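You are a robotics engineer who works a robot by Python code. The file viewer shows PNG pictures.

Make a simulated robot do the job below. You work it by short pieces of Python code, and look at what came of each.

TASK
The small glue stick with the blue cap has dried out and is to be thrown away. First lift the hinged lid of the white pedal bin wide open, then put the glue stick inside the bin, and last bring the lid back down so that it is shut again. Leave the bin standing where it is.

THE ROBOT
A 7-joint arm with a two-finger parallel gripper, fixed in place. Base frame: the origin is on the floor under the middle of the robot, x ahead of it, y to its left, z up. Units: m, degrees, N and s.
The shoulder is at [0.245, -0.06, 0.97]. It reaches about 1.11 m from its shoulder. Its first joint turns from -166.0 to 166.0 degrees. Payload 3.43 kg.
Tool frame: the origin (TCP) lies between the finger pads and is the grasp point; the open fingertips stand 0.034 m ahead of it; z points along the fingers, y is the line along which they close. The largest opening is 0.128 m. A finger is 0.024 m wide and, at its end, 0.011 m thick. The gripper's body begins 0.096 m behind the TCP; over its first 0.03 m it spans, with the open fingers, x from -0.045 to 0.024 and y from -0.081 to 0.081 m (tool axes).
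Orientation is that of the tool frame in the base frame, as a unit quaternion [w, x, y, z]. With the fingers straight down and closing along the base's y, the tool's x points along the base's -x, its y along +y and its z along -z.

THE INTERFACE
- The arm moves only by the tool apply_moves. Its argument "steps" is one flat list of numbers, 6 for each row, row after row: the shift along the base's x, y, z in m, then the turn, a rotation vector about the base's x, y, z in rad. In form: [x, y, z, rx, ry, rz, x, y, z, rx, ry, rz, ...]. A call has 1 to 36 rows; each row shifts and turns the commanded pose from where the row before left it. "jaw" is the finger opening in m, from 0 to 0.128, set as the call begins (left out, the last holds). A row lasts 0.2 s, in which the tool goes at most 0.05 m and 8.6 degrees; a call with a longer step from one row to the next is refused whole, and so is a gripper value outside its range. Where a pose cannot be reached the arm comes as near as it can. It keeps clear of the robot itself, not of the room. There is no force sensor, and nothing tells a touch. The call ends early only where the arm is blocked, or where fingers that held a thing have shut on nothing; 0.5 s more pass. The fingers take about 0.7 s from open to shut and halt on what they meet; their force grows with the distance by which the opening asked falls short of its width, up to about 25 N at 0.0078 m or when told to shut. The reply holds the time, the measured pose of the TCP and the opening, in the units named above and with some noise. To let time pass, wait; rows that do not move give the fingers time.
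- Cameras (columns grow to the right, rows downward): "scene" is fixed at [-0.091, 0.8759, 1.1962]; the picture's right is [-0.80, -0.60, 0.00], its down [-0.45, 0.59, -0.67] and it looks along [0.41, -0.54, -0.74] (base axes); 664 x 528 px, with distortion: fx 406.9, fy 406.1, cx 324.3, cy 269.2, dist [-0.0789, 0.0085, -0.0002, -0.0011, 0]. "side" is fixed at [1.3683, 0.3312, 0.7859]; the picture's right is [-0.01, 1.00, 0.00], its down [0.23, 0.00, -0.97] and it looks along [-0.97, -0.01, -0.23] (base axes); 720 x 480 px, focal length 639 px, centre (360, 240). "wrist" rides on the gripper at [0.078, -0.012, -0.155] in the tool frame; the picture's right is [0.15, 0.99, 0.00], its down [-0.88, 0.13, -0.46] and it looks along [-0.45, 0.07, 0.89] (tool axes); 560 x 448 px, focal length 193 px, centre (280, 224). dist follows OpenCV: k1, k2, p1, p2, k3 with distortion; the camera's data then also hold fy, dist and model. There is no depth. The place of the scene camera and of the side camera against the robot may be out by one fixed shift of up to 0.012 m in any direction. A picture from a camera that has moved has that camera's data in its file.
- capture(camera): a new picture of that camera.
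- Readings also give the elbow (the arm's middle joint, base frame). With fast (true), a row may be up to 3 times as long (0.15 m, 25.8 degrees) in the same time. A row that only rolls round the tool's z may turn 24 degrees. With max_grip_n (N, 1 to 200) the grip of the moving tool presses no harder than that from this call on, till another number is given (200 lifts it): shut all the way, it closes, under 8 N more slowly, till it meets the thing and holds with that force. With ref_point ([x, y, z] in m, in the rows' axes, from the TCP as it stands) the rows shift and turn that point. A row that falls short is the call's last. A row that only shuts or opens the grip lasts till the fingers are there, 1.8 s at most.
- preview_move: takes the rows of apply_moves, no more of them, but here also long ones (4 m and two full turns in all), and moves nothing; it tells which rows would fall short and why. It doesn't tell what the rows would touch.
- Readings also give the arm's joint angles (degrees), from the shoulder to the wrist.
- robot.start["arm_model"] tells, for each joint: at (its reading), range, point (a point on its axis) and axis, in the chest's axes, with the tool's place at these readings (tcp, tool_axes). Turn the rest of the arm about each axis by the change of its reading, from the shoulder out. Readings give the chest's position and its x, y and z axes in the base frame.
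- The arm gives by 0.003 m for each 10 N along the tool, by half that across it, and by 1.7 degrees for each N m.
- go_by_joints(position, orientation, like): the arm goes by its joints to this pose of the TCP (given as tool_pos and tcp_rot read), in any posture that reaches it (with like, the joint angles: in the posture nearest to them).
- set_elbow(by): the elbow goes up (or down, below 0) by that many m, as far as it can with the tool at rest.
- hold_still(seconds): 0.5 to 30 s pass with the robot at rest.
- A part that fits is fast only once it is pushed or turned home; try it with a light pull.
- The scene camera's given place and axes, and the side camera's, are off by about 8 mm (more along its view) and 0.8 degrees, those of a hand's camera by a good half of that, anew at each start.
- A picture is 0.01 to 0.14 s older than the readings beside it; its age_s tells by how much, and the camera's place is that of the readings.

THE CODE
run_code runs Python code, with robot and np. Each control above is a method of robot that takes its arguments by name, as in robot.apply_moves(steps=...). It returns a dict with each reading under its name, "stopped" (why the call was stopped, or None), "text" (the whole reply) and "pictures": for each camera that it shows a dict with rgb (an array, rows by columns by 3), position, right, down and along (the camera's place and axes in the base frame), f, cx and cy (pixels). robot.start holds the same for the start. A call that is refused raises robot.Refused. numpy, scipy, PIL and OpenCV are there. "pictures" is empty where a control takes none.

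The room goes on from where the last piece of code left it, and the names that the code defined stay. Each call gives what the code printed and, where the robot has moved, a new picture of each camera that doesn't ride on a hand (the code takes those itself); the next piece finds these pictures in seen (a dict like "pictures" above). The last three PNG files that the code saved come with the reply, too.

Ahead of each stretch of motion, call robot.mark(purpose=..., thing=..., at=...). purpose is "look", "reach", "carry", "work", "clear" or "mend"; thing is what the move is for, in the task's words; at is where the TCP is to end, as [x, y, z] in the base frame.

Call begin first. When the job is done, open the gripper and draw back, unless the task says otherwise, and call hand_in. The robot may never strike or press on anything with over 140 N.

Request:
begin()

```text
The code runs in /workdir/runs/start0.
time: 0.0
tool_pos: [0.6148, 0.2599, 0.8378]
tcp_rot: [0.0, 0.001, 1.0, 0.0]
finger_gap: 0.1282
joint angles: [-38.4, 19.8, 5.0, 121.4, 2.8, 38.3, 41.3]
elbow: [0.3946, 0.0632, 1.3832]
chest position: [0.2581, 0.0003, 0.966]
chest axes: [[0.9999, 0.0001, -0.0137], [-0.0001, 1.0, 0.0], [0.0137, 0.0, 0.9999]]
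at 0 s; pictures: scene, side
```

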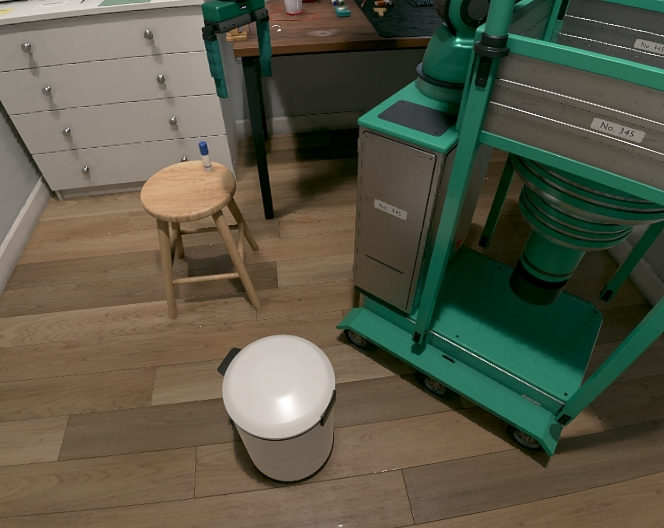

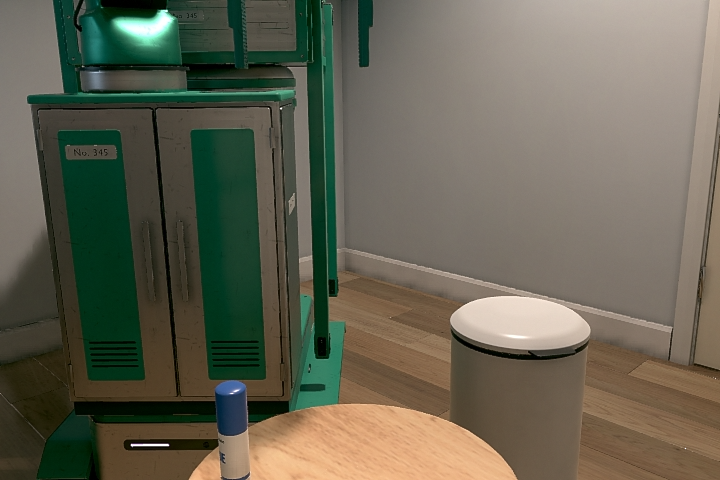

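```python
from PIL import Image
import cv2, json
print(robot.start.keys())
print(robot.start['text'])
print(robot.start['arm_model'])
pics={}
for c in ['scene','side','wrist']:
    r=robot.capture(camera=c)
    p=r['pictures'][c]; pics[c]=p
    print(c,{k:v for k,v in p.items() if k!='rgb'})
def crop(p,box,s,name):
    im=Image.fromarray(p['rgb'].astype(np.uint8)).crop(box)
    im=im.resize((int(im.width*s),int(im.height*s)),Image.BICUBIC); im.save(name)
crop(pics['scene'],(200,320,360,500),6,'a.png')
crop(pics['side'],(430,270,610,400),6,'b.png')
crop(pics['wrist'],(0,0,560,448),2,'c.png')
```

```text
dict_keys(['stopped', 'text', 'time', 'tool_pos', 'tcp_rot', 'finger_gap', 'joint angles', 'elbow', 'chest position', 'chest axes', 'pictures', 'arm_model'])
time: 0.0
tool_pos: [0.6148, 0.2599, 0.8378]
tcp_rot: [0.0, 0.001, 1.0, 0.0]
finger_gap: 0.1282
joint angles: [-38.4, 19.8, 5.0, 121.4, 2.8, 38.3, 41.3]
elbow: [0.3946, 0.0632, 1.3832]
chest position: [0.2581, 0.0003, 0.966]
chest axes: [[0.9999, 0.0001, -0.0137], [-0.0001, 1.0, 0.0], [0.0137, 0.0, 0.9999]]
{'at': [-38.35, 19.75, 5.0, 121.4, 2.79, 38.34, 41.29], 'range': [[-164.0, 164.0], [-84.0, 118.0], [-147.0, 147.0], [2.0, 147.0], [-84.0, 84.0], [-115.0, 115.0], [-172.0, 172.0]], 'point': [[-0.0113, -0.06, -0.1465], [-0.0133, -0.06, 0.0035], [0.0211, -0.0314, 0.1326], [0.13, 0.0625, 0.4205], [0.298, 0.2256, 0.2015], [0.34, 0.2609, 0.135], [0.3418, 0.2609, 0.065]], 'axis': [[0.0137, 0.0, -0.9999], [-0.6204, 0.7842, -0.0085], [0.2521, 0.2097, 0.9447], [-0.6828, 0.7303, 0.0201], [-0.5724, -0.5177, -0.6359], [-0.6599, 0.7512, -0.0175], [0.0267, 0.0002, -0.9996]], 'slides': [False, False, False, False, False, False, False], 'tcp': [0.3467, 0.261, -0.1159], 'tool_axes': [[-0.9996, -0.0003, -0.0267], [-0.0003, 1.0, 0.0002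], [0.0267, 0.0002, -0.9996]]}
scene {'position': array([-0.091 ,  0.8759,  1.1962]), 'right': array([-0.7969, -0.6041,  0.    ]), 'down': array([-0.4463,  0.5888, -0.6739]), 'along': array([ 0.4071, -0.537 , -0.7389]), 'f': 406.9, 'cx': 324.3, 'cy': 269.2, 'fy': 406.1, 'dist': array([-0.0789,  0.0085, -0.0002, -0.0011,  0.    ]), 'model': 'radial', 'age_s': 0.023}
side {'position': array([1.3683, 0.3312, 0.7859]), 'right': array([-0.0138,  0.9999,  0.    ]), 'down': array([ 0.2294,  0.0032, -0.9733]), 'along': array([-0.9732, -0.0135, -0.2294]), 'f': 638.6, 'cx': 360.0, 'cy': 240.0, 'age_s': 0.023}
wrist {'position': array([0.538 , 0.2498, 0.9946]), 'right': array([-1.467e-01,  9.892e-01,  3.000e-04]), 'down': array([0.8809, 0.1304, 0.455 ]), 'along': array([ 0.45  ,  0.067 , -0.8905]), 'f': 193.3, 'cx': 280.0, 'cy': 224.0, 'age_s': 0.043}
at 0 s; pictures: a.png, b.png, c.png
```

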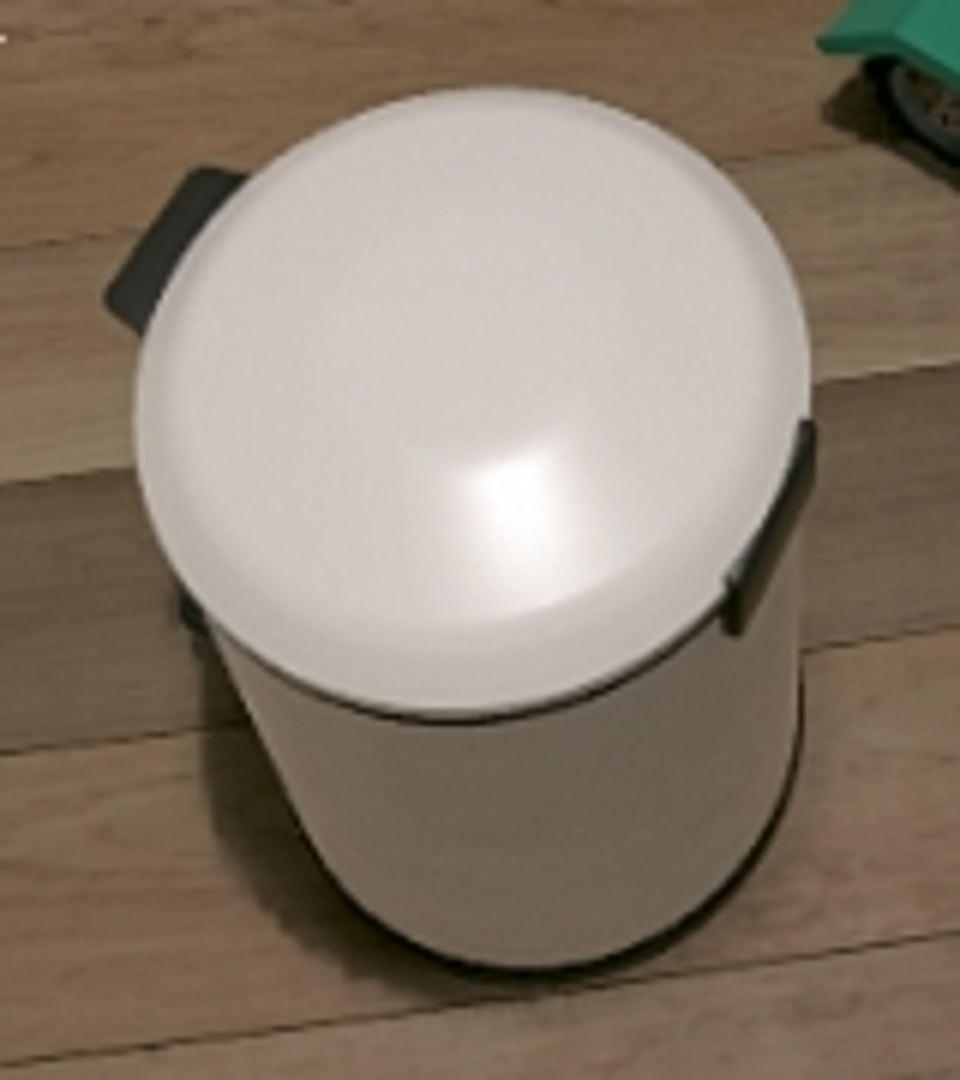

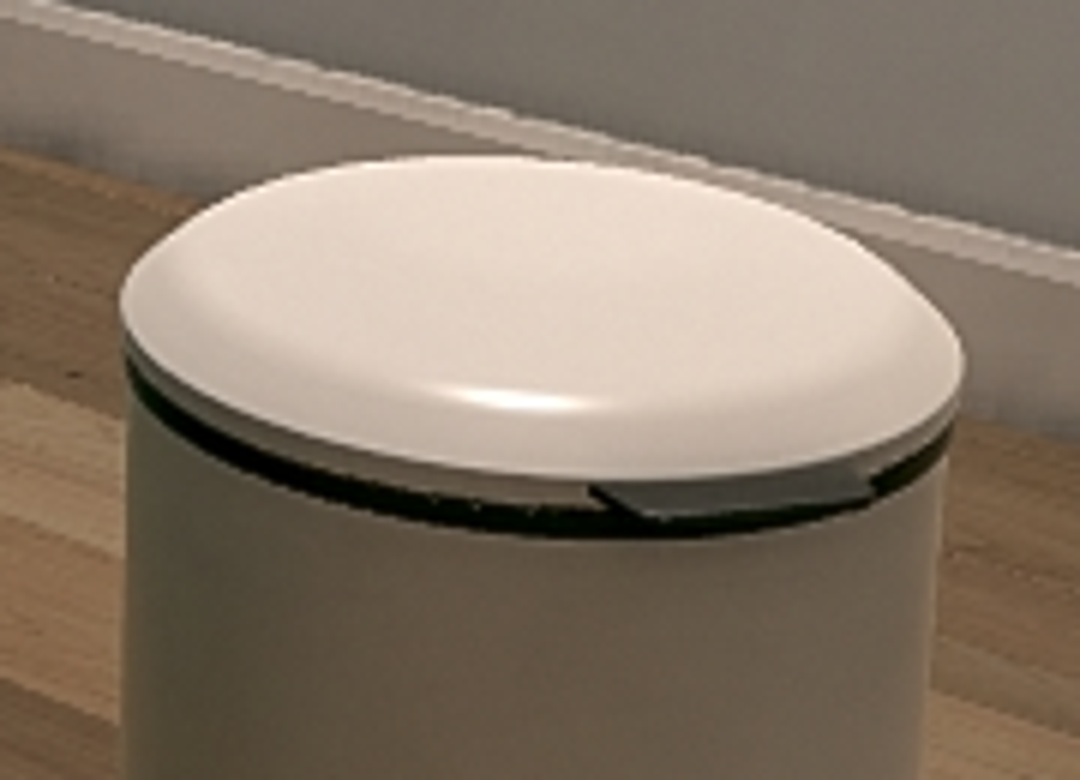

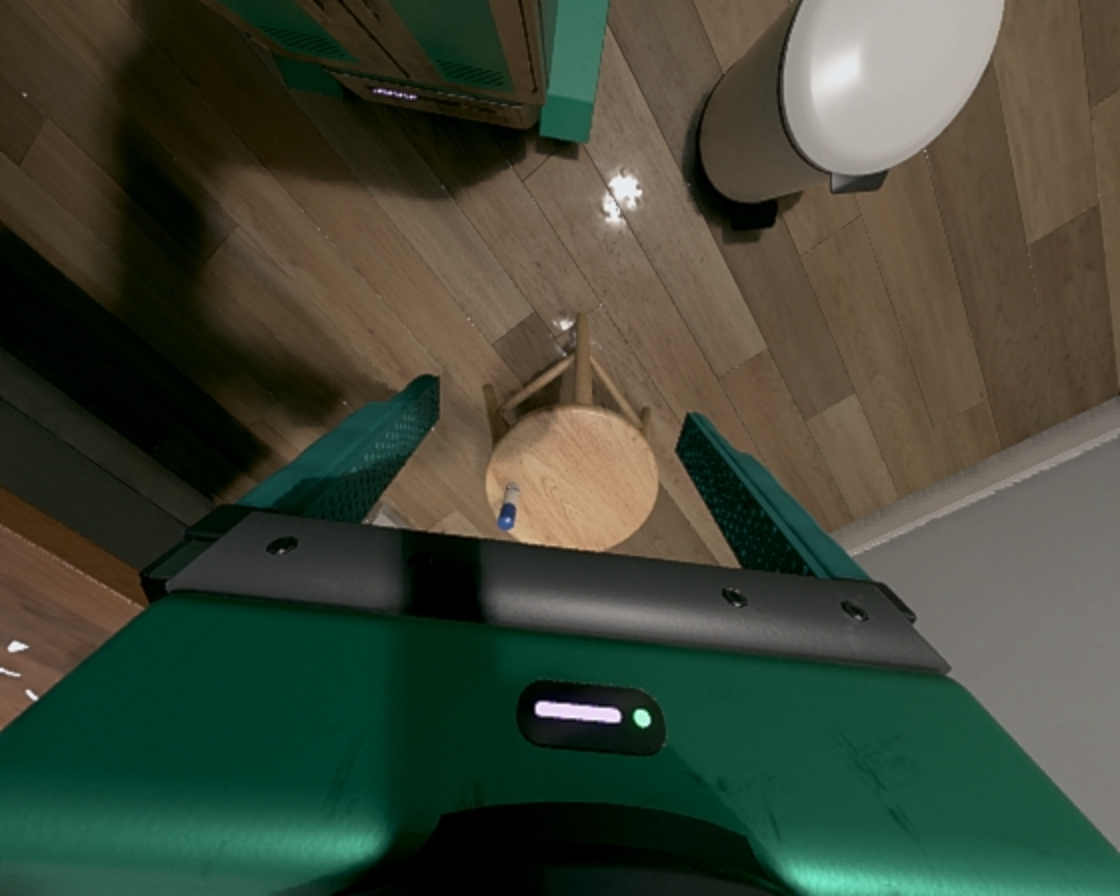

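```python
from scipy.spatial.transform import Rotation as Rot
from scipy.optimize import least_squares
def ray(p,u,v):
    if 'dist' in p and p['dist'] is not None:
        K=np.array([[p['f'],0,p['cx']],[0,p['fy'],p['cy']],[0,0,1]])
        x,y=cv2.undistortPoints(np.array([[[u,v]]],float),K,np.array(p['dist'])).ravel()
    else: x,y=(u-p['cx'])/p['f'],(v-p['cy'])/p['f']
    d=p['right']*x+p['down']*y+p['along']; return np.array(p['position']),d/np.linalg.norm(d)
def proj(p,P):
    P=np.atleast_2d(P)-p['position']; c=np.stack([P@p['right'],P@p['down'],P@p['along']],1)
    if 'dist' in p and p['dist'] is not None:
        K=np.array([[p['f'],0,p['cx']],[0,p['fy'],p['cy']],[0,0,1]])
        return cv2.projectPoints(c,np.zeros(3),np.zeros(3),K,np.array(p['dist']))[0].reshape(-1,2)
    return np.stack([p['cx']+p['f']*c[:,0]/c[:,2],p['cy']+p['f']*c[:,1]/c[:,2]],1)
def tri(obs):
    A=np.zeros((3,3));b=np.zeros(3);R=[]
    for p,u,v in obs:
        o,d=ray(p,u,v);M=np.eye(3)-np.outer(d,d);A+=M;b+=M@o;R.append((o,M))
    X=np.linalg.solve(A,b);return X.round(4),[round(float(np.linalg.norm(M@(X-o))),4) for o,M in R]
def onz(p,u,v,z):
    o,d=ray(p,u,v);return (o+d*(z-o[2])/d[2]).round(4)
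def avg(c,n=8):
    ps=[robot.capture(camera=c)['pictures'][c] for _ in range(n)]
    p=dict(ps[-1]);p['rgb']=np.mean([q['rgb'].astype(float) for q in ps],0).round().astype(np.uint8);return p
P0={c:avg(c) for c in ['scene','side','wrist']}
sc,sd,wr=P0['scene'],P0['side'],P0['wrist']
print('tab corner -y',tri([(sc,200+200/6,320+167/6),(sd,430+645/6,270+518/6),(wr,832/2,193/2)]))
print('tab corner +y',tri([(sc,200+104/6,320+300/6),(sd,430+875/6,270+497/6),(wr,880/2,190/2)]))
print('glue top',tri([(sc,202.5,143),(sd,231,383),(wr,505/2,525/2)]))
crop(sc,(130,120,260,240),8,'a.png')
crop(wr,(340,0,520,130),6,'b.png')
crop(wr,(230,190,340,285),8,'c.png')
```

```text
tab corner -y (array([0.4013, 0.6051, 0.3609]), [0.0126, 0.0042, 0.013])
tab corner +y (array([0.3883, 0.6697, 0.3611]), [0.013, 0.0051, 0.0127])
glue top (array([0.8861, 0.2183, 0.5522]), [0.0091, 0.001, 0.009])
at 0 s; pictures: a.png, b.png, c.png
```

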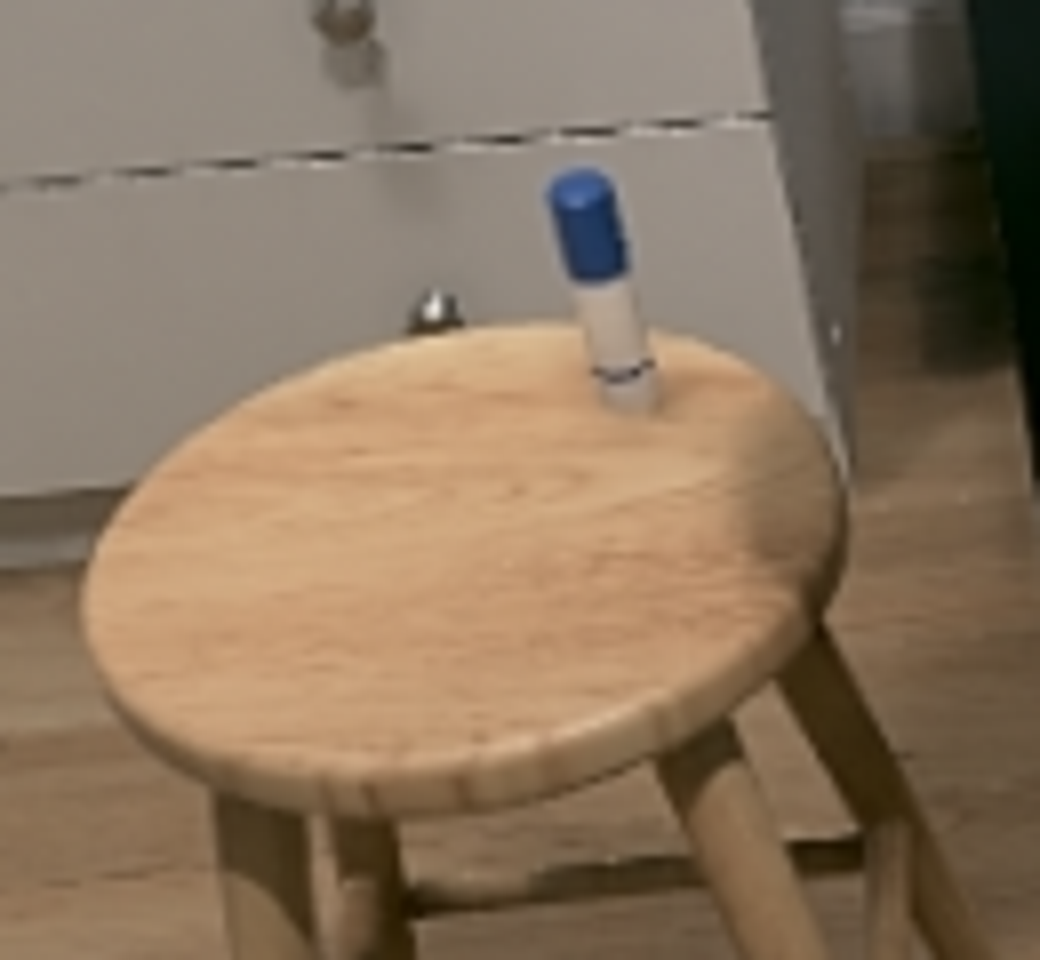

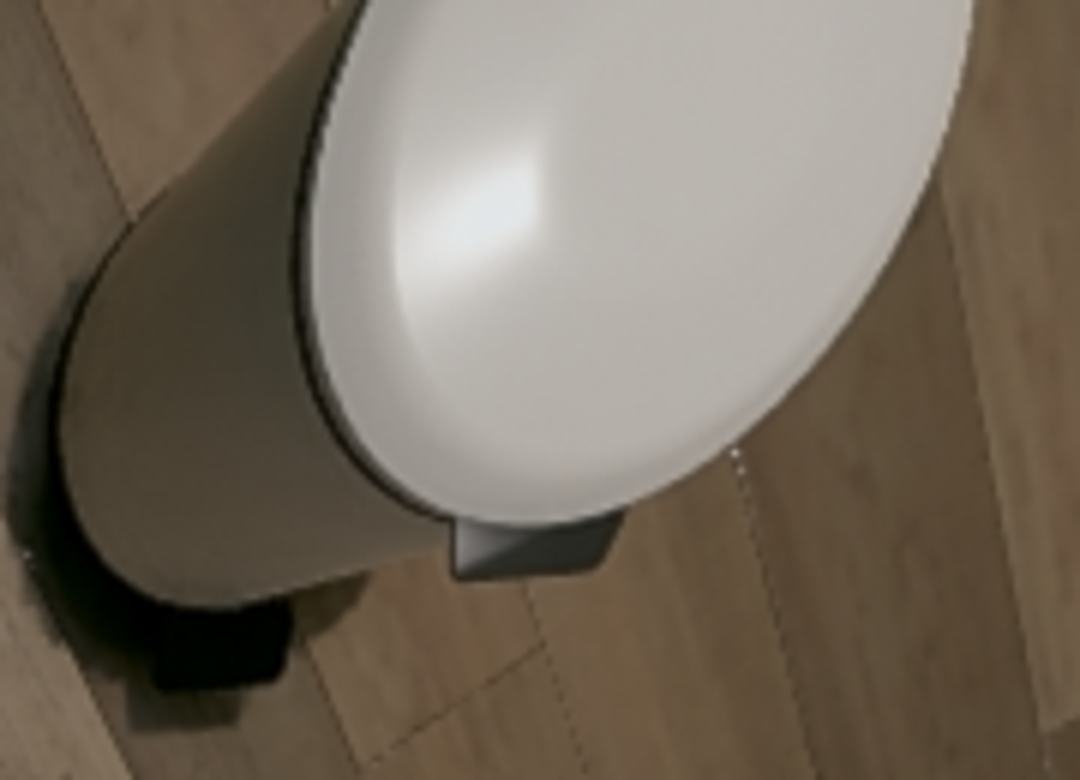

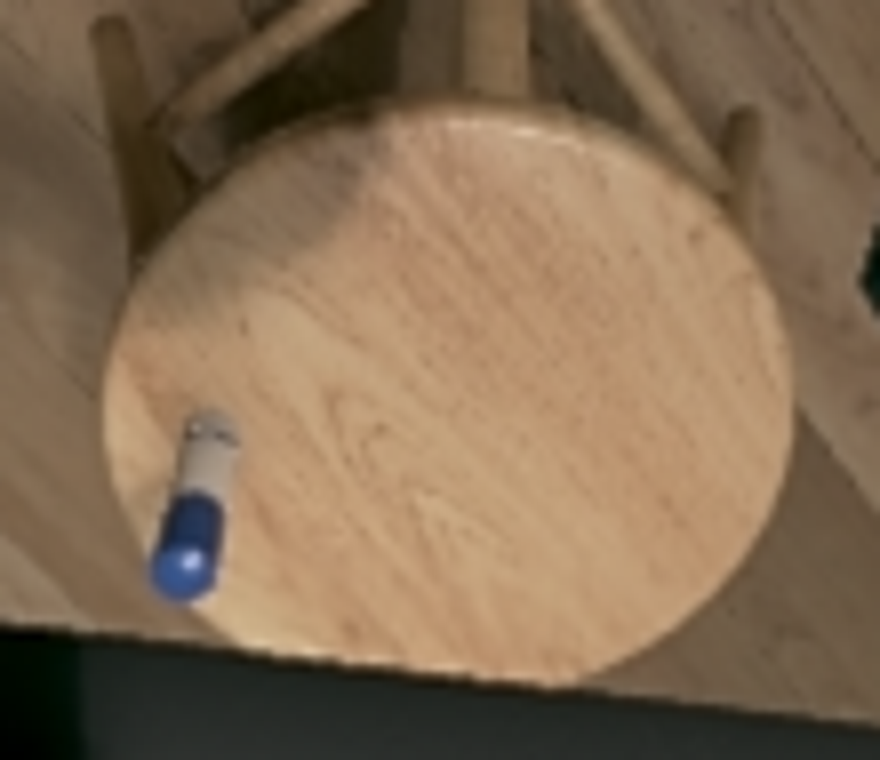

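```python
crop(sc,(190,0,300,110),9,'a.png')
crop(sd,(210,0,400,100),6,'b.png')
crop(sd,(180,360,530,480),3,'c.png')
tcp=np.array(robot.start['tool_pos'])
for s in (-1,1):
    for dx in (-0.012,0.012):
        X=tcp+[dx,s*0.064,-0.034]
        print(s,dx,(proj(sc,X)-[190,0])*9,(proj(sd,X)-[210,0])*6,proj(wr,X)*2)
```

```text
-1 -0.012 [[662.96126887 717.84005944]] [[256.55870098 441.93987807]] [[435.62474209 375.29053335]]
-1 0.012 [[596.50629444 696.37113256]] [[233.90241554 438.85898619]] [[435.53801256 418.72490838]]
1 -0.012 [[299.57945435 893.40528712]] [[916.88143919 441.73039174]] [[680.76757193 409.97318528]]
1 0.012 [[232.50598907 868.50918151]] [[915.66250798 438.63526292]] [[668.36052914 449.93011983]]
at 0 s; pictures: a.png, b.png, c.png
```

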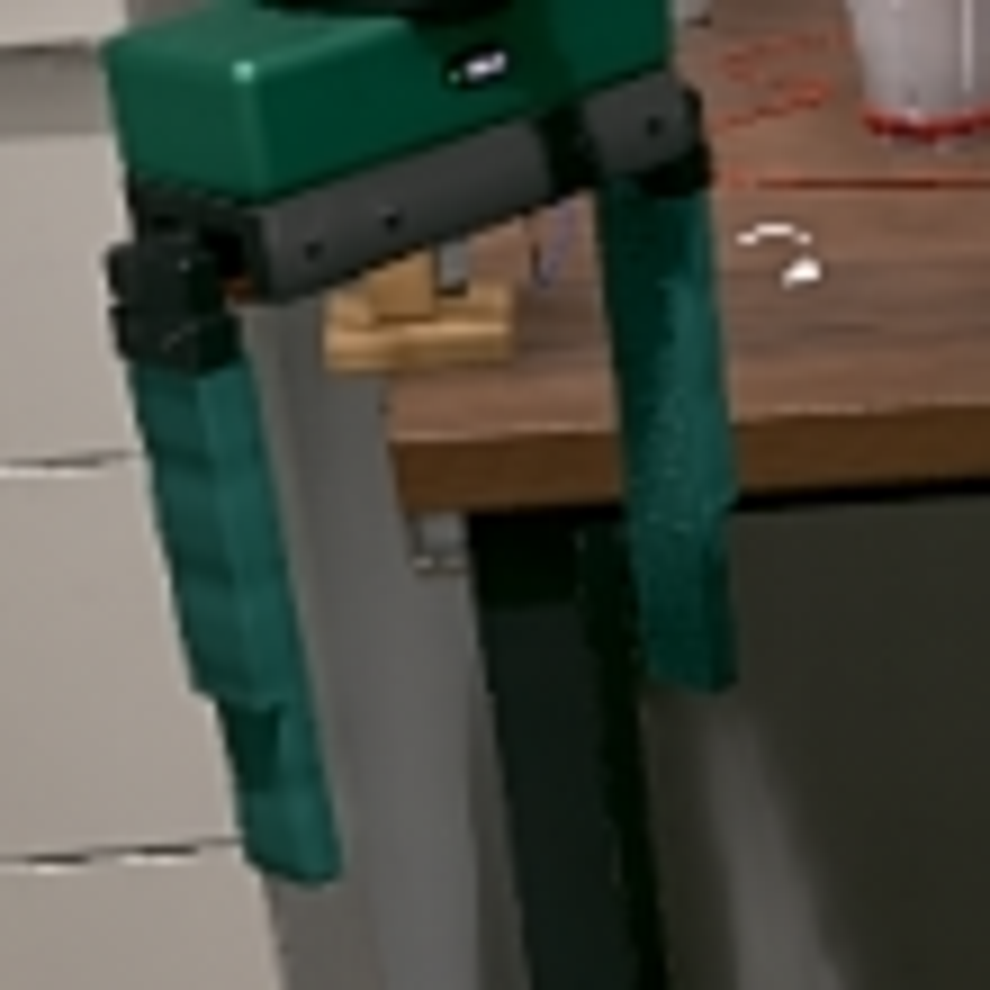

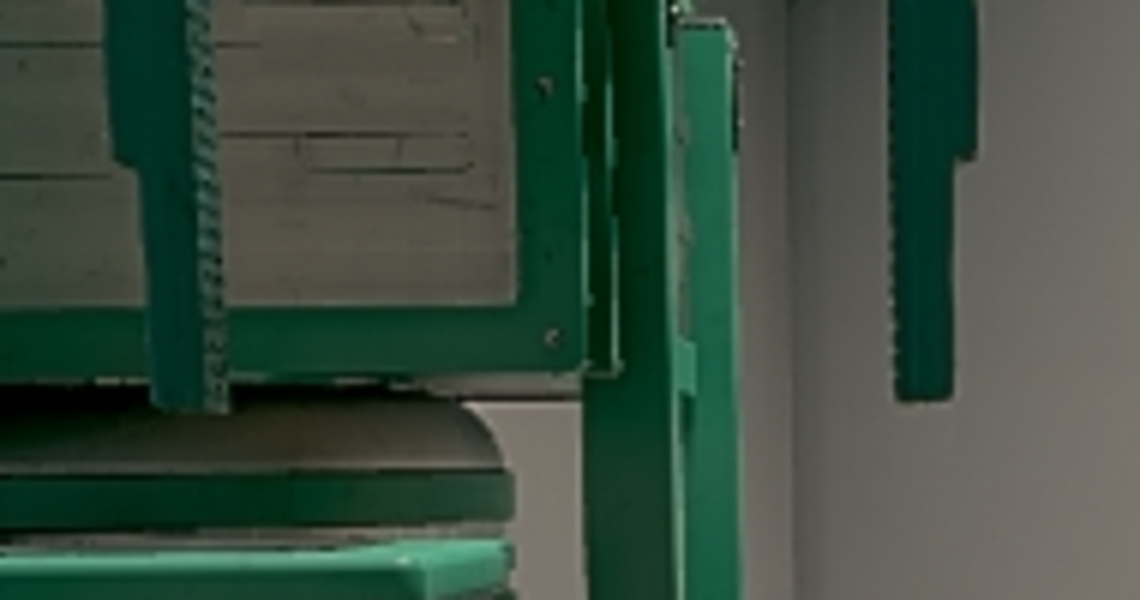

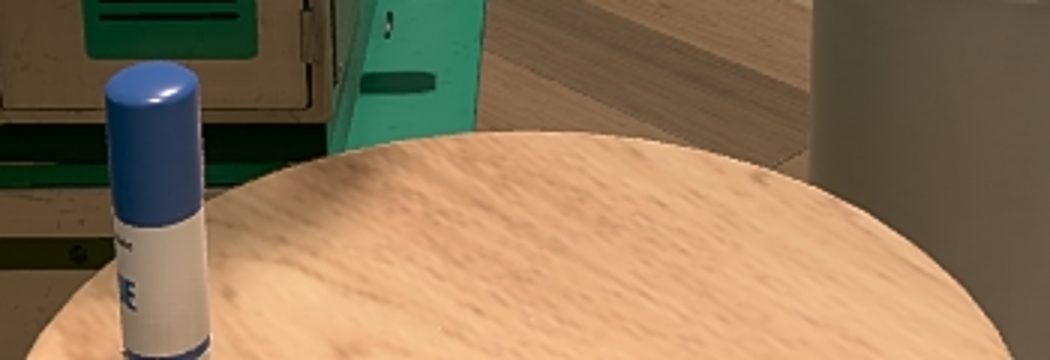

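```python
def corr(p,e):
    q=dict(p);R=Rot.from_rotvec(e[3:]).as_matrix()
    q['position']=np.array(p['position'])+e[:3]
    for k in ('right','down','along'): q[k]=R@np.array(p[k])
    return q
def C(pts,box,s): return np.array(pts,float)/s+np.array(box)
T=lambda dx,dy: tcp+[dx,dy,-0.034]
known={'sc':[(T(-.012,-.064),C((718,692),(190,0),9)),(T(.012,-.064),C((648,678),(190,0),9)),(T(-.012,.064),C((342,870),(190,0),9)),(T(-.012,.075),C((315,886),(190,0),9)),(T(.012,.075),C((248,860),(190,0),9))],
'sd':[(T(-.012,-.064),C((229,413),(210,0),6)),(T(.012,-.064),C((204,411),(210,0),6)),(T(0,.064),C((895,402),(210,0),6))],
'wr':[(T(-.012,-.064),C((439,376),(0,0),2)),(T(.012,-.064),C((439,420),(0,0),2)),(T(-.012,.064),C((688,413),(0,0),2)),(T(.012,.064),C((676,451),(0,0),2))]}
ptsobs={'tabA':{'sc':C((197,164),(200,320),6),'sd':C((643,517),(430,270),6),'wr':C((453,582),(340,0),6)},
'tabB':{'sc':C((101,301),(200,320),6),'sd':C((880,495),(430,270),6),'wr':C((603,572),(340,0),6)},
'gtop':{'sc':C((581,186),(130,120),8),'sd':C((153,80),(180,360),3),'wr':C((183,572),(230,190),8)}}
circ={'lid':{'sc':C([(135,420),(160,300),(250,175),(370,105),(490,87),(620,110),(740,190),(800,300),(811,380),(700,612),(600,677),(450,708),(330,688),(220,620),(160,530)],(200,320),6),
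 'sd':C([(120,305),(160,360),(250,410),(400,458),(550,479),(700,480),(850,457),(930,412),(964,362)],(430,270),6),
 'wr':C([(370,0),(325,130),(309,260),(325,380),(385,475),(450,513),(530,525),(620,510),(735,447),(850,320),(935,170),(974,10)],(340,0),6)},
'base':{'sc':C([(350,928),(430,968),(530,982),(630,960),(720,900),(785,800),(805,710)],(200,320),6),'wr':C([(85,285),(58,350),(50,430),(62,500)],(340,0),6)},
'seat':{'sc':C([(84,600),(110,515),(200,425),(330,360),(480,325),(700,342),(790,400),(835,500),(805,595),(700,690),(550,750),(380,778),(230,760),(120,690)],(130,120),8),
'sd':C([(27,355),(90,285),(250,182),(380,146),(540,131),(700,148),(830,192),(940,270),(1010,355)],(180,360),3),
'wr':C([(104,410),(135,290),(220,185),(340,122),(470,105),(600,130),(720,215),(785,330),(793,420),(760,535),(680,630),(590,678),(140,540)],(230,190),8)}}
cams={'sc':sc,'sd':sd,'wr':wr}
th=np.linspace(0,2*np.pi,721)
def cdist(p,c,pts):
    X=np.stack([c[0]+c[3]*np.cos(th),c[1]+c[3]*np.sin(th),c[2]+0*th],1);U=proj(p,X)
    out=[]
    for q in pts:
        i=np.argmin(((U[:-1]-q)**2).sum(1));t=U[i+1]-U[i];t/=np.linalg.norm(t);d=q-U[i];out.append(t[0]*d[1]-t[1]*d[0])
    return out
def res(x):
    r=[];cc={}
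    for i,k in enumerate(cams):
        e=x[6*i:6*i+6];cc[k]=corr(cams[k],e)
        sp,sr=(0.003,0.3) if k=='wr' else (0.007,0.5)
        r+=list(e[:3]/sp)+list(e[3:]/np.radians(sr))
        for X,u in known[k]: r+=list((proj(cc[k],X)[0]-u)/1.0)
    for j,n in enumerate(ptsobs):
        for k,u in ptsobs[n].items(): r+=list((proj(cc[k],x[18+3*j:21+3*j])[0]-u)/0.6)
    cs={'lid':x[27:31],'seat':x[31:35],'base':[x[27],x[28],0.005,x[35]]}
    for n in circ:
        for k,u in circ[n].items(): r+=list(np.array(cdist(cc[k],cs[n],u))/(0.7 if n=='lid' else 1.2))
    return np.array(r)
x0=np.r_[np.zeros(18),.40,.605,.36,.388,.67,.36,.886,.218,.552,.26,.61,.36,.115,.83,.32,.46,.14,.115]
s=least_squares(res,x0,x_scale=0.01,diff_step=None);x=s.x
sig=np.sqrt(np.diag(np.linalg.inv(s.jac.T@s.jac)))
np.set_printoptions(precision=4,suppress=True,linewidth=150)
print(s.cost,len(s.fun));print(x[:18].reshape(3,6));print(x[18:27].reshape(3,3),sig[18:27]);print(x[27:],sig[27:])
E={k:x[6*i:6*i+6] for i,k in enumerate(cams)}
scc,sdc,wrc=[corr(cams[k],E[k]) for k in cams]
for z in (x[29],x[29]-0.005,x[29]+.005):
    print('hinge',[onz(scc,*C(q,(200,320),6),z) for q in [(800,420),(816,424),(724,580),(738,590)]])
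print('glue base',tri([(scc,*C((632,398),(130,120),8)),(wrc,*C((213,432),(230,190),8))]))
print('pedal',[onz(wrc,*C(q,(340,0),6),.025) for q in [(160,690),(280,682)]])
```

```text
20.94048286496236 143
[[ 0.0117  0.0036 -0.0086  0.0048 -0.0066 -0.0004]
 [ 0.0033  0.0043  0.0012 -0.0102 -0.0112 -0.0009]
 [ 0.0017 -0.002  -0.0017 -0.0052  0.0076  0.0037]]
[[0.4085 0.6065 0.3526]
 [0.3946 0.6736 0.3526]
 [0.8923 0.2208 0.5451]] [0.0024 0.0022 0.0027 0.0026 0.0024 0.0028 0.0022 0.0013 0.0019]
[0.2611 0.6093 0.354  0.1255 0.8819 0.3188 0.4456 0.1451 0.1269] [0.0026 0.0023 0.0027 0.0007 0.0023 0.0016 0.002  0.001  0.0019]
hinge [array([0.1524, 0.552 , 0.354 ]), array([0.1468, 0.5498, 0.354 ]), array([0.1377, 0.6168, 0.354 ]), array([0.1316, 0.6167, 0.354 ])]
hinge [array([0.1538, 0.55  , 0.349 ]), array([0.1481, 0.5478, 0.349 ]), array([0.139 , 0.6152, 0.349 ]), array([0.1329, 0.6151, 0.349 ])]
hinge [array([0.151, 0.554, 0.359]), array([0.1454, 0.5518, 0.359 ]), array([0.1364, 0.6183, 0.359 ]), array([0.1303, 0.6183, 0.359 ])]
glue base (array([0.8946, 0.2207, 0.4477]), [0.0007, 0.0007])
pedal [array([0.4361, 0.6107, 0.025 ]), array([0.4183, 0.6948, 0.025 ])]
at 0 s; pictures: none, as the robot has not moved
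```

```python
Z=np.array([0,0,1.])
BC=np.array([0.2611,0.6093,0.0]);yaw=np.radians(12.3)
d=np.array([np.cos(yaw),np.sin(yaw),0]);h=np.array([-np.sin(yaw),np.cos(yaw),0])
H=BC-0.124*d+Z*0.349
def Rq(q): return Rot.from_quat([q[1],q[2],q[3],q[0]])
def lidR(a): return Rot.from_rotvec(-h*np.radians(a))
def grasp0(psi,zt=0.351,tipl=0.0,clear=0.004):
    ps=np.radians(psi);z=h*np.cos(ps)-d*np.sin(ps);y=Z;xx=np.cross(y,z)
    R=Rot.from_matrix(np.stack([xx,y,z],1))
    # inner tip corner at lateral tipl, clear of the rim
    c=BC+h*tipl+d*np.sqrt((0.1255+clear)**2-tipl**2)+Z*zt
    return c-0.012*xx-0.034*z,R
def onlid(g,a): 
    L=lidR(a);return H+L.apply(g[0]-H),L*g[1]
def rows(p0,poses):
    out=[];p,R=p0
    for q,S in poses:
        out+=list(q-p)+list((S*R.inv()).as_rotvec());p,R=q,S
    return [float(v) for v in out]
cur=(tcp.copy(),Rq(robot.start['tcp_rot']))
AM=robot.start['arm_model'];CP=np.array(robot.start['chest position']);CA=np.array(robot.start['chest axes']).T
def fk(q):
    R=np.eye(3);t=np.zeros(3);pts=[]
    for i in range(7):
        p=np.array(AM['point'][i]);a=np.array(AM['axis'][i]);a=a/np.linalg.norm(a)
        pts.append(CP+CA@(R@p+t))
        Ri=Rot.from_rotvec(a*np.radians(q[i]-AM['at'][i])).as_matrix()
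        t=t+R@(p-Ri@p);R=R@Ri
    return CP+CA@(R@np.array(AM['tcp'])+t),Rot.from_matrix(CA@R@np.array(AM['tool_axes']).T),np.array(pts)
lo,hi=np.array(AM['range']).T
def ik(pose,q0):
    f=lambda q:np.r_[(fk(q)[0]-pose[0])*1000,(fk(q)[1]*pose[1].inv()).as_rotvec()*300,(q-q0)*0.01]
    s=least_squares(f,np.clip(q0,lo+.1,hi-.1),bounds=(lo,hi));return s.x,np.linalg.norm(s.fun[:6])
for psi in (10,20,28):
    g=grasp0(psi);pre=(g[0]-0.06*g[1].apply([0,0,1]),g[1])
    poses=[pre,g]+[onlid(g,a) for a in range(10,111,10)]
    print(psi,g[0]);print(robot.preview_move(steps=rows(cur,poses))['text'])
    q=np.array(AM['at'])
    for P in poses[1::2]+[poses[-1]]:
        q,e=ik(P,q);print('  ',P[0],q.round(0),round(e,1),fk(q)[2][3],fk(q)[2][5])
```

```text
10 [0.4116 0.61   0.351 ]
would fall short: row 1, 2, 3, 11, 12, 13 (row 1: joint 2 at its end (1 is at the shoulder); short by 0.032 m and 5.0 degrees; no clear posture reaches the last pose from here; it does with the tool turned by [6.0, -1.0, -14.0] degrees about the base axes)
   [0.4116 0.61   0.351 ] [-53. 118.  -6.  48. -80. -34.  20.] 37.7 [0.4772 0.2449 0.7193] [0.4974 0.3735 0.3982]
   [0.395  0.6064 0.4436] [-52. 109.  -1.  65. -84. -30. -11.] 0.0 [0.5042 0.267  0.7815] [0.4877 0.3736 0.4584]
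   [0.3484 0.5962 0.5249] [-53.  96.   3.  91. -84. -33. -44.] 0.0 [0.5142 0.2987 0.8776] [0.4337 0.3618 0.5528]
   [0.2774 0.5807 0.5849] [-55.  90.  10. 108. -84. -41. -76.] 0.0 [0.5034 0.3154 0.9259] [0.3515 0.3439 0.6225]
   [0.1907 0.5618 0.6164] [ -53.   95.   25.  118.  -84.  -49. -116.] 0.0 [0.5003 0.3117 0.8908] [0.2509 0.3219 0.6592]
   [0.0987 0.5418 0.6158] [ -51.  117.   45.  120.  -84.  -51. -167.] 0.0 [0.4729 0.2634 0.7395] [0.144  0.2986 0.6586]
   [0.0542 0.532  0.6032] [ -56.  117.   45.  116.  -84.  -52. -172.] 25.3 [0.4387 0.2842 0.7381] [0.1125 0.304  0.6425]
20 [0.4159 0.6146 0.351 ]
would fall short: row 1, 2, 3, 13 (row 1: joint 2 at its end (1 is at the shoulder); short by 0.042 m and 7.0 degrees; another posture of the arm reaches the last pose)
   [0.4159 0.6146 0.351 ] [-48. 118.  -0.  44. -78. -16.  21.] 50.4 [0.499  0.2268 0.7191] [0.5317 0.3891 0.4117]
   [0.399  0.6109 0.4454] [-52. 108.  -5.  59. -82. -21.  -2.] 0.0 [0.508  0.2701 0.7924] [0.5281 0.3976 0.4747]
   [0.3515 0.6005 0.5282] [-59.  91.  -8.  89. -83. -31. -31.] 0.0 [0.4811 0.3291 0.9204] [0.4661 0.3841 0.5833]
   [0.2792 0.5848 0.5894] [-67.  81.  -6. 110. -82. -44. -56.] 0.0 [0.4247 0.3598 1.0028] [0.3715 0.3635 0.6636]
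   [0.1908 0.5655 0.6216] [-76.  77.  -0. 121. -83. -62. -82.] 0.0 [0.3516 0.381  1.0316] [0.2558 0.3382 0.706 ]
   [0.0971 0.545  0.6209] [-97.  75.  -3. 123. -74. -87. -83.] 0.0 [0.193  0.3886 1.046 ] [0.1329 0.3114 0.7053]
   [0.0517 0.5351 0.6081] [ -96.   80.    8.  120.  -72.  -95. -100.] 0.0 [0.1917 0.3929 1.0119] [0.0734 0.2984 0.6887]
28 [0.4188 0.6187 0.351 ]
would fall short: row 1, 2, 3, 13 (row 1: joint 2 at its end (1 is at the shoulder); short by 0.055 m and 9.0 degrees; another posture of the arm reaches the last pose)
   [0.4188 0.6187 0.351 ] [-44. 118.   9.  42. -74.   2.  19.] 63.8 [0.5158 0.2113 0.7195] [0.5539 0.4038 0.4248]
   [0.4016 0.615  0.4467] [-47. 108.   3.  55. -76.  -3.   1.] 0.0 [0.5303 0.2509 0.7923] [0.557  0.422  0.4869]
   [0.3535 0.6045 0.5305] [-55.  87.  -2.  89. -72. -18. -26.] 0.0 [0.5085 0.3139 0.9497] [0.489  0.4072 0.6062]
   [0.2803 0.5885 0.5925] [-64.  74.  -2. 111. -66. -35. -45.] 0.0 [0.4406 0.3457 1.0523] [0.3851 0.3845 0.6945]
   [0.1907 0.569  0.6251] [-78.  67.   1. 123. -53. -57. -52.] 0.0 [0.338  0.3654 1.1115] [0.2581 0.3568 0.7411]
   [0.0957 0.5483 0.6245] [-50.  99.  60. 126.  -5. -78. -92.] 0.0 [0.5053 0.3046 0.8754] [0.1231 0.3274 0.7404]
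   [0.0497 0.5383 0.6115] [-59. 102.  60. 123.  -2. -89. -96.] 0.0 [0.4407 0.3378 0.8552] [0.0577 0.3131 0.7222]
at 0 s; pictures: scene, side
```

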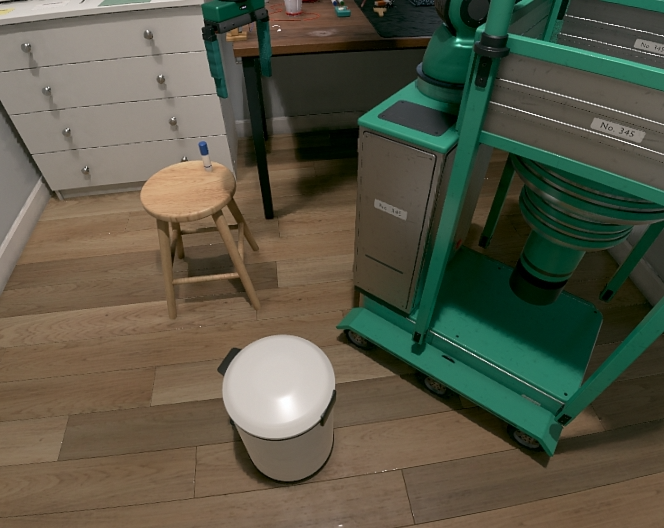

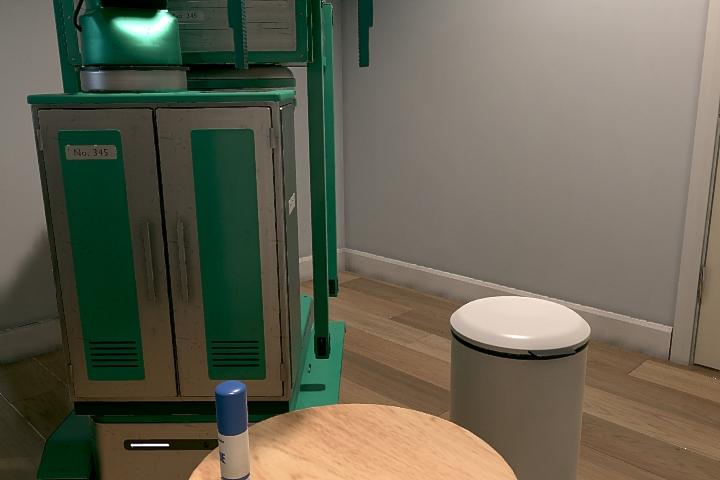

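```python
def graspD(beta,r=0.138,depth=0.012,zt=0.351):
    b=np.radians(beta);z=-Z*np.cos(b)-d*np.sin(b);y=h;xx=np.cross(y,z)
    return BC+d*r+Z*zt-(0.034-depth)*z,Rot.from_matrix(np.stack([xx,y,z],1))
for beta in (0,15,25,32):
    g=graspD(beta);pre=(g[0]+0.06*Z,g[1])
    poses=[pre,g]+[onlid(g,a) for a in range(10,111,10)]
    print(beta,g[0]);print(robot.preview_move(steps=rows(cur,poses))['text'])
    q=np.array(AM['at'])
    for P in poses[1::2]+[poses[-1]]:
        q,e=ik(P,q);print('  ',P[0],q.round(0),round(e,1),fk(q)[2][3],fk(q)[2][5])
for psi in (20,30,45):
  for ph in (12,18,25):
    g=grasp0(psi);Rp=Rot.from_rotvec(g[1].apply([1,0,0])*np.radians(ph));g=(g[0],Rp*g[1])
    pre=(g[0]-0.05*g[1].apply([0,0,1]),g[1])
    poses=[pre,g]+[onlid(g,a) for a in range(10,111,10)]
    print(psi,ph,g[1].apply([0,0,1]),robot.preview_move(steps=rows(cur,poses))['text'])
```

```text
0 [0.3959 0.6387 0.373 ]
would fall short: row 8, 9, 10, 11, 12, 13 (row 8: the arm would meet the robot's body; short by 0.022 m and 5.0 degrees; no clear posture reaches the last pose from here)
   [0.3959 0.6387 0.373 ] [-74.  89.   9.  57.  11.  33.  56.] 0.0 [0.3609 0.3816 0.9349] [0.3959 0.6387 0.624 ]
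   [0.3725 0.6336 0.4612] [-86.  77.   6.  75.  27.  20.  64.] 0.0 [0.2714 0.3934 1.0283] [0.2886 0.6153 0.697 ]
   [0.321  0.6224 0.5358] [-101.   74.    2.   80.   45.   18.   72.] 0.0 [0.1553 0.3811 1.0541] [0.1633 0.588  0.7281]
   [0.2476 0.6064 0.5879] [-118.   80.   -4.   75.   63.   26.   74.] 0.0 [0.0358 0.3454 1.0113] [0.0353 0.56   0.7134]
   [0.1613 0.5875 0.6112] [-134.   97.  -21.   54.   79.   45.   62.] 0.0 [-0.0583  0.2711  0.8793] [-0.0802  0.5349  0.6548]
   [0.0724 0.5682 0.6029] [-151.  118.  -74.   47.   18.   90.  103.] 0.0 [-0.0824  0.1687  0.7454] [-0.1691  0.5155  0.5592]
   [0.0304 0.559  0.587 ] [-137.  118.  -76.   18.  -32.  115.  151.] 8.9 [-0.0189  0.2409  0.7471] [-0.1982  0.5024  0.5101]
15 [0.4015 0.6399 0.3723]
would fall short: row 9, 10, 11, 12, 13 (row 9: the arm would meet the robot's body; short by 0.023 m and 5.0 degrees; no clear posture reaches the last pose from here)
   [0.4015 0.6399 0.3723] [-67.  95.  15.  45.   4.  49.  52.] 0.0 [0.4077 0.3605 0.8898] [0.465  0.6537 0.6147]
   [0.378  0.6348 0.4624] [-77.  77.  10.  71.  17.  29.  58.] 0.0 [0.341  0.3835 1.0313] [0.3566 0.6301 0.7124]
   [0.3257 0.6234 0.5389] [-92.  69.   7.  83.  34.  20.  67.] 0.0 [0.2279 0.3805 1.0938] [0.2221 0.6008 0.7663]
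   [0.251  0.6071 0.5925] [-109.   70.    3.   83.   53.   23.   74.] 0.0 [0.0979 0.3585 1.0836] [0.0776 0.5693 0.7699]
   [0.163  0.5879 0.6167] [-127.   82.   -6.   69.   71.   35.   71.] 0.0 [-0.0274  0.3075  0.9928] [-0.0593  0.5394  0.7227]
   [0.0722 0.5681 0.6086] [-148.  108.  -53.   48.   57.   78.   72.] 0.0 [-0.0999  0.1909  0.8028] [-0.1721  0.5148  0.6305]
   [0.0291 0.5587 0.5926] [-149.  118.  -73.   38.   30.   96.   91.] 0.0 [-0.0761  0.1771  0.7451] [-0.2151  0.5055  0.5707]
25 [0.405  0.6407 0.3709]
would fall short: row 10, 11, 12, 13 (row 10: the arm would meet the robot's body; short by 0.035 m and 7.0 degrees; no clear posture reaches the last pose from here)
   [0.405  0.6407 0.3709] [-65. 103.  20.  28.   1.  64.  50.] 0.0 [0.4151 0.3402 0.8263] [0.5087 0.6632 0.5984]
   [0.3817 0.6356 0.4624] [-71.  79.  15.  67.  13.  36.  54.] 0.0 [0.386  0.3732 1.0159] [0.4031 0.6402 0.7124]
   [0.3292 0.6242 0.5402] [-84.  68.  12.  82.  28.  23.  63.] 0.0 [0.2822 0.3762 1.1042] [0.2658 0.6103 0.7826]
   [0.2539 0.6077 0.5949] [-102.   66.    9.   86.   47.   22.   72.] 0.0 [0.1512 0.3633 1.1172] [0.1133 0.577  0.8005]
   [0.1649 0.5883 0.62  ] [-121.   75.    2.   75.   66.   30.   73.] 0.0 [0.0133 0.3267 1.0507] [-0.036   0.5445  0.7639]
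   [0.0728 0.5682 0.6124] [-143.   98.  -32.   51.   71.   62.   64.] 0.0 [-0.1014  0.2239  0.874 ] [-0.1641  0.5166  0.6773]
   [0.0291 0.5587 0.5964] [-149.  113.  -61.   40.   51.   89.   74.] 0.0 [-0.092   0.1822  0.776 ] [-0.2151  0.5054  0.6183]
32 [0.4073 0.6412 0.3697]
would fall short: row 2, 10, 11, 12, 13 (row 2: the arm is stretched; short by 0.027 m and 0.0 degrees; no clear posture reaches the last pose from here)
   [0.4073 0.6412 0.3697] [-66. 112.  25.  11.   0.  77.  48.] 9.2 [0.3975 0.3213 0.7673] [0.533  0.6594 0.5873]
   [0.3843 0.6362 0.462 ] [-75. 103. -84.   2. -84.  -5. 149.] 8.9 [0.3988 0.3573 0.8606] [0.4385 0.6581 0.7055]
   [0.3318 0.6247 0.5407] [-83.  99. -56.   2. -84.  42. 156.] 66.8 [0.3353 0.3795 0.8783] [0.303  0.7025 0.7753]
   [0.2562 0.6082 0.5963] [-95.  98. -40.   2. -84.  79. 171.] 92.5 [0.2317 0.3878 0.8748] [0.1187 0.6994 0.7966]
   [0.1665 0.5887 0.6221] [-108.  101.  -31.    2.  -73.  107.  172.] 93.9 [0.1328 0.3671 0.848 ] [-0.0496  0.6609  0.7647]
   [0.0736 0.5684 0.6149] [-120.  106.  -42.    3.  -58.  115.  172.] 60.0 [0.051  0.324  0.8126] [-0.1833  0.583   0.6806]
   [0.0295 0.5588 0.5991] [-128.  107.  -48.   10.  -53.  115.  172.] 31.5 [0.0041 0.2943 0.8077] [-0.2277  0.5384  0.6347]
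20 12 [-0.5227  0.8268 -0.2079] would fall short: row 2 (row 2: joint 2 at its end (1 is at the shoulder); short by 0.03 m and 0.0 degrees; another posture of the arm reaches the last pose)
20 18 [-0.5082  0.8039 -0.309 ] every row is in reach
20 25 [-0.4843  0.7661 -0.4226] would fall short: row 13 (row 13: joint 6 at its end (1 is at the shoulder); short by 0.016 m and 3.0 degrees; no clear posture reaches the last pose from here; it does with the tool turned by [-13.0, 5.0, 5.0] degrees about the base axes)
30 12 [-0.6583  0.7235 -0.2079] would fall short: row 1, 2, 12, 13 (row 1: joint 2 at its end (1 is at the shoulder); short by 0.017 m and 2.0 degrees; another posture of the arm reaches the last pose)
30 18 [-0.6401  0.7034 -0.309 ] would fall short: row 2, 12, 13 (row 2: joint 2 at its end (1 is at the shoulder); short by 0.02 m and 0.0 degrees; another posture of the arm reaches the last pose)
30 25 [-0.61    0.6703 -0.4226] would fall short: row 12, 13 (row 12: the arm would meet the robot's body; short by 0.046 m and 9.0 degrees; no clear posture reaches the last pose from here; it does with the tool turned by [-6.0, 6.0, 12.0] degrees about the base axes)
45 12 [-0.8231  0.5284 -0.2079] would fall short: row 1, 2, 3, 13 (row 1: joint 2 at its end (1 is at the shoulder); short by 0.043 m and 7.0 degrees; no clear posture reaches the last pose from here; it does with the tool turned by [-13.0, 6.0, 2.0] degrees about the base axes)
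45 18 [-0.8003  0.5138 -0.309 ] would fall short: row 1, 2, 13 (row 1: joint 2 at its end (1 is at the shoulder); short by 0.022 m and 3.0 degrees; no clear posture reaches the last pose from here; it does with the tool turned by [-13.0, 7.0, 1.0] degrees about the base axes)
45 25 [-0.7627  0.4896 -0.4226] would fall short: row 2, 12, 13 (row 2: joint 2 at its end (1 is at the shoulder); short by 0.028 m and 0.0 degrees; no clear posture reaches the last pose from here; it does with the tool turned by [12.0, -2.0, 9.0] degrees about the base axes)
at 0 s; pictures: scene, side
```

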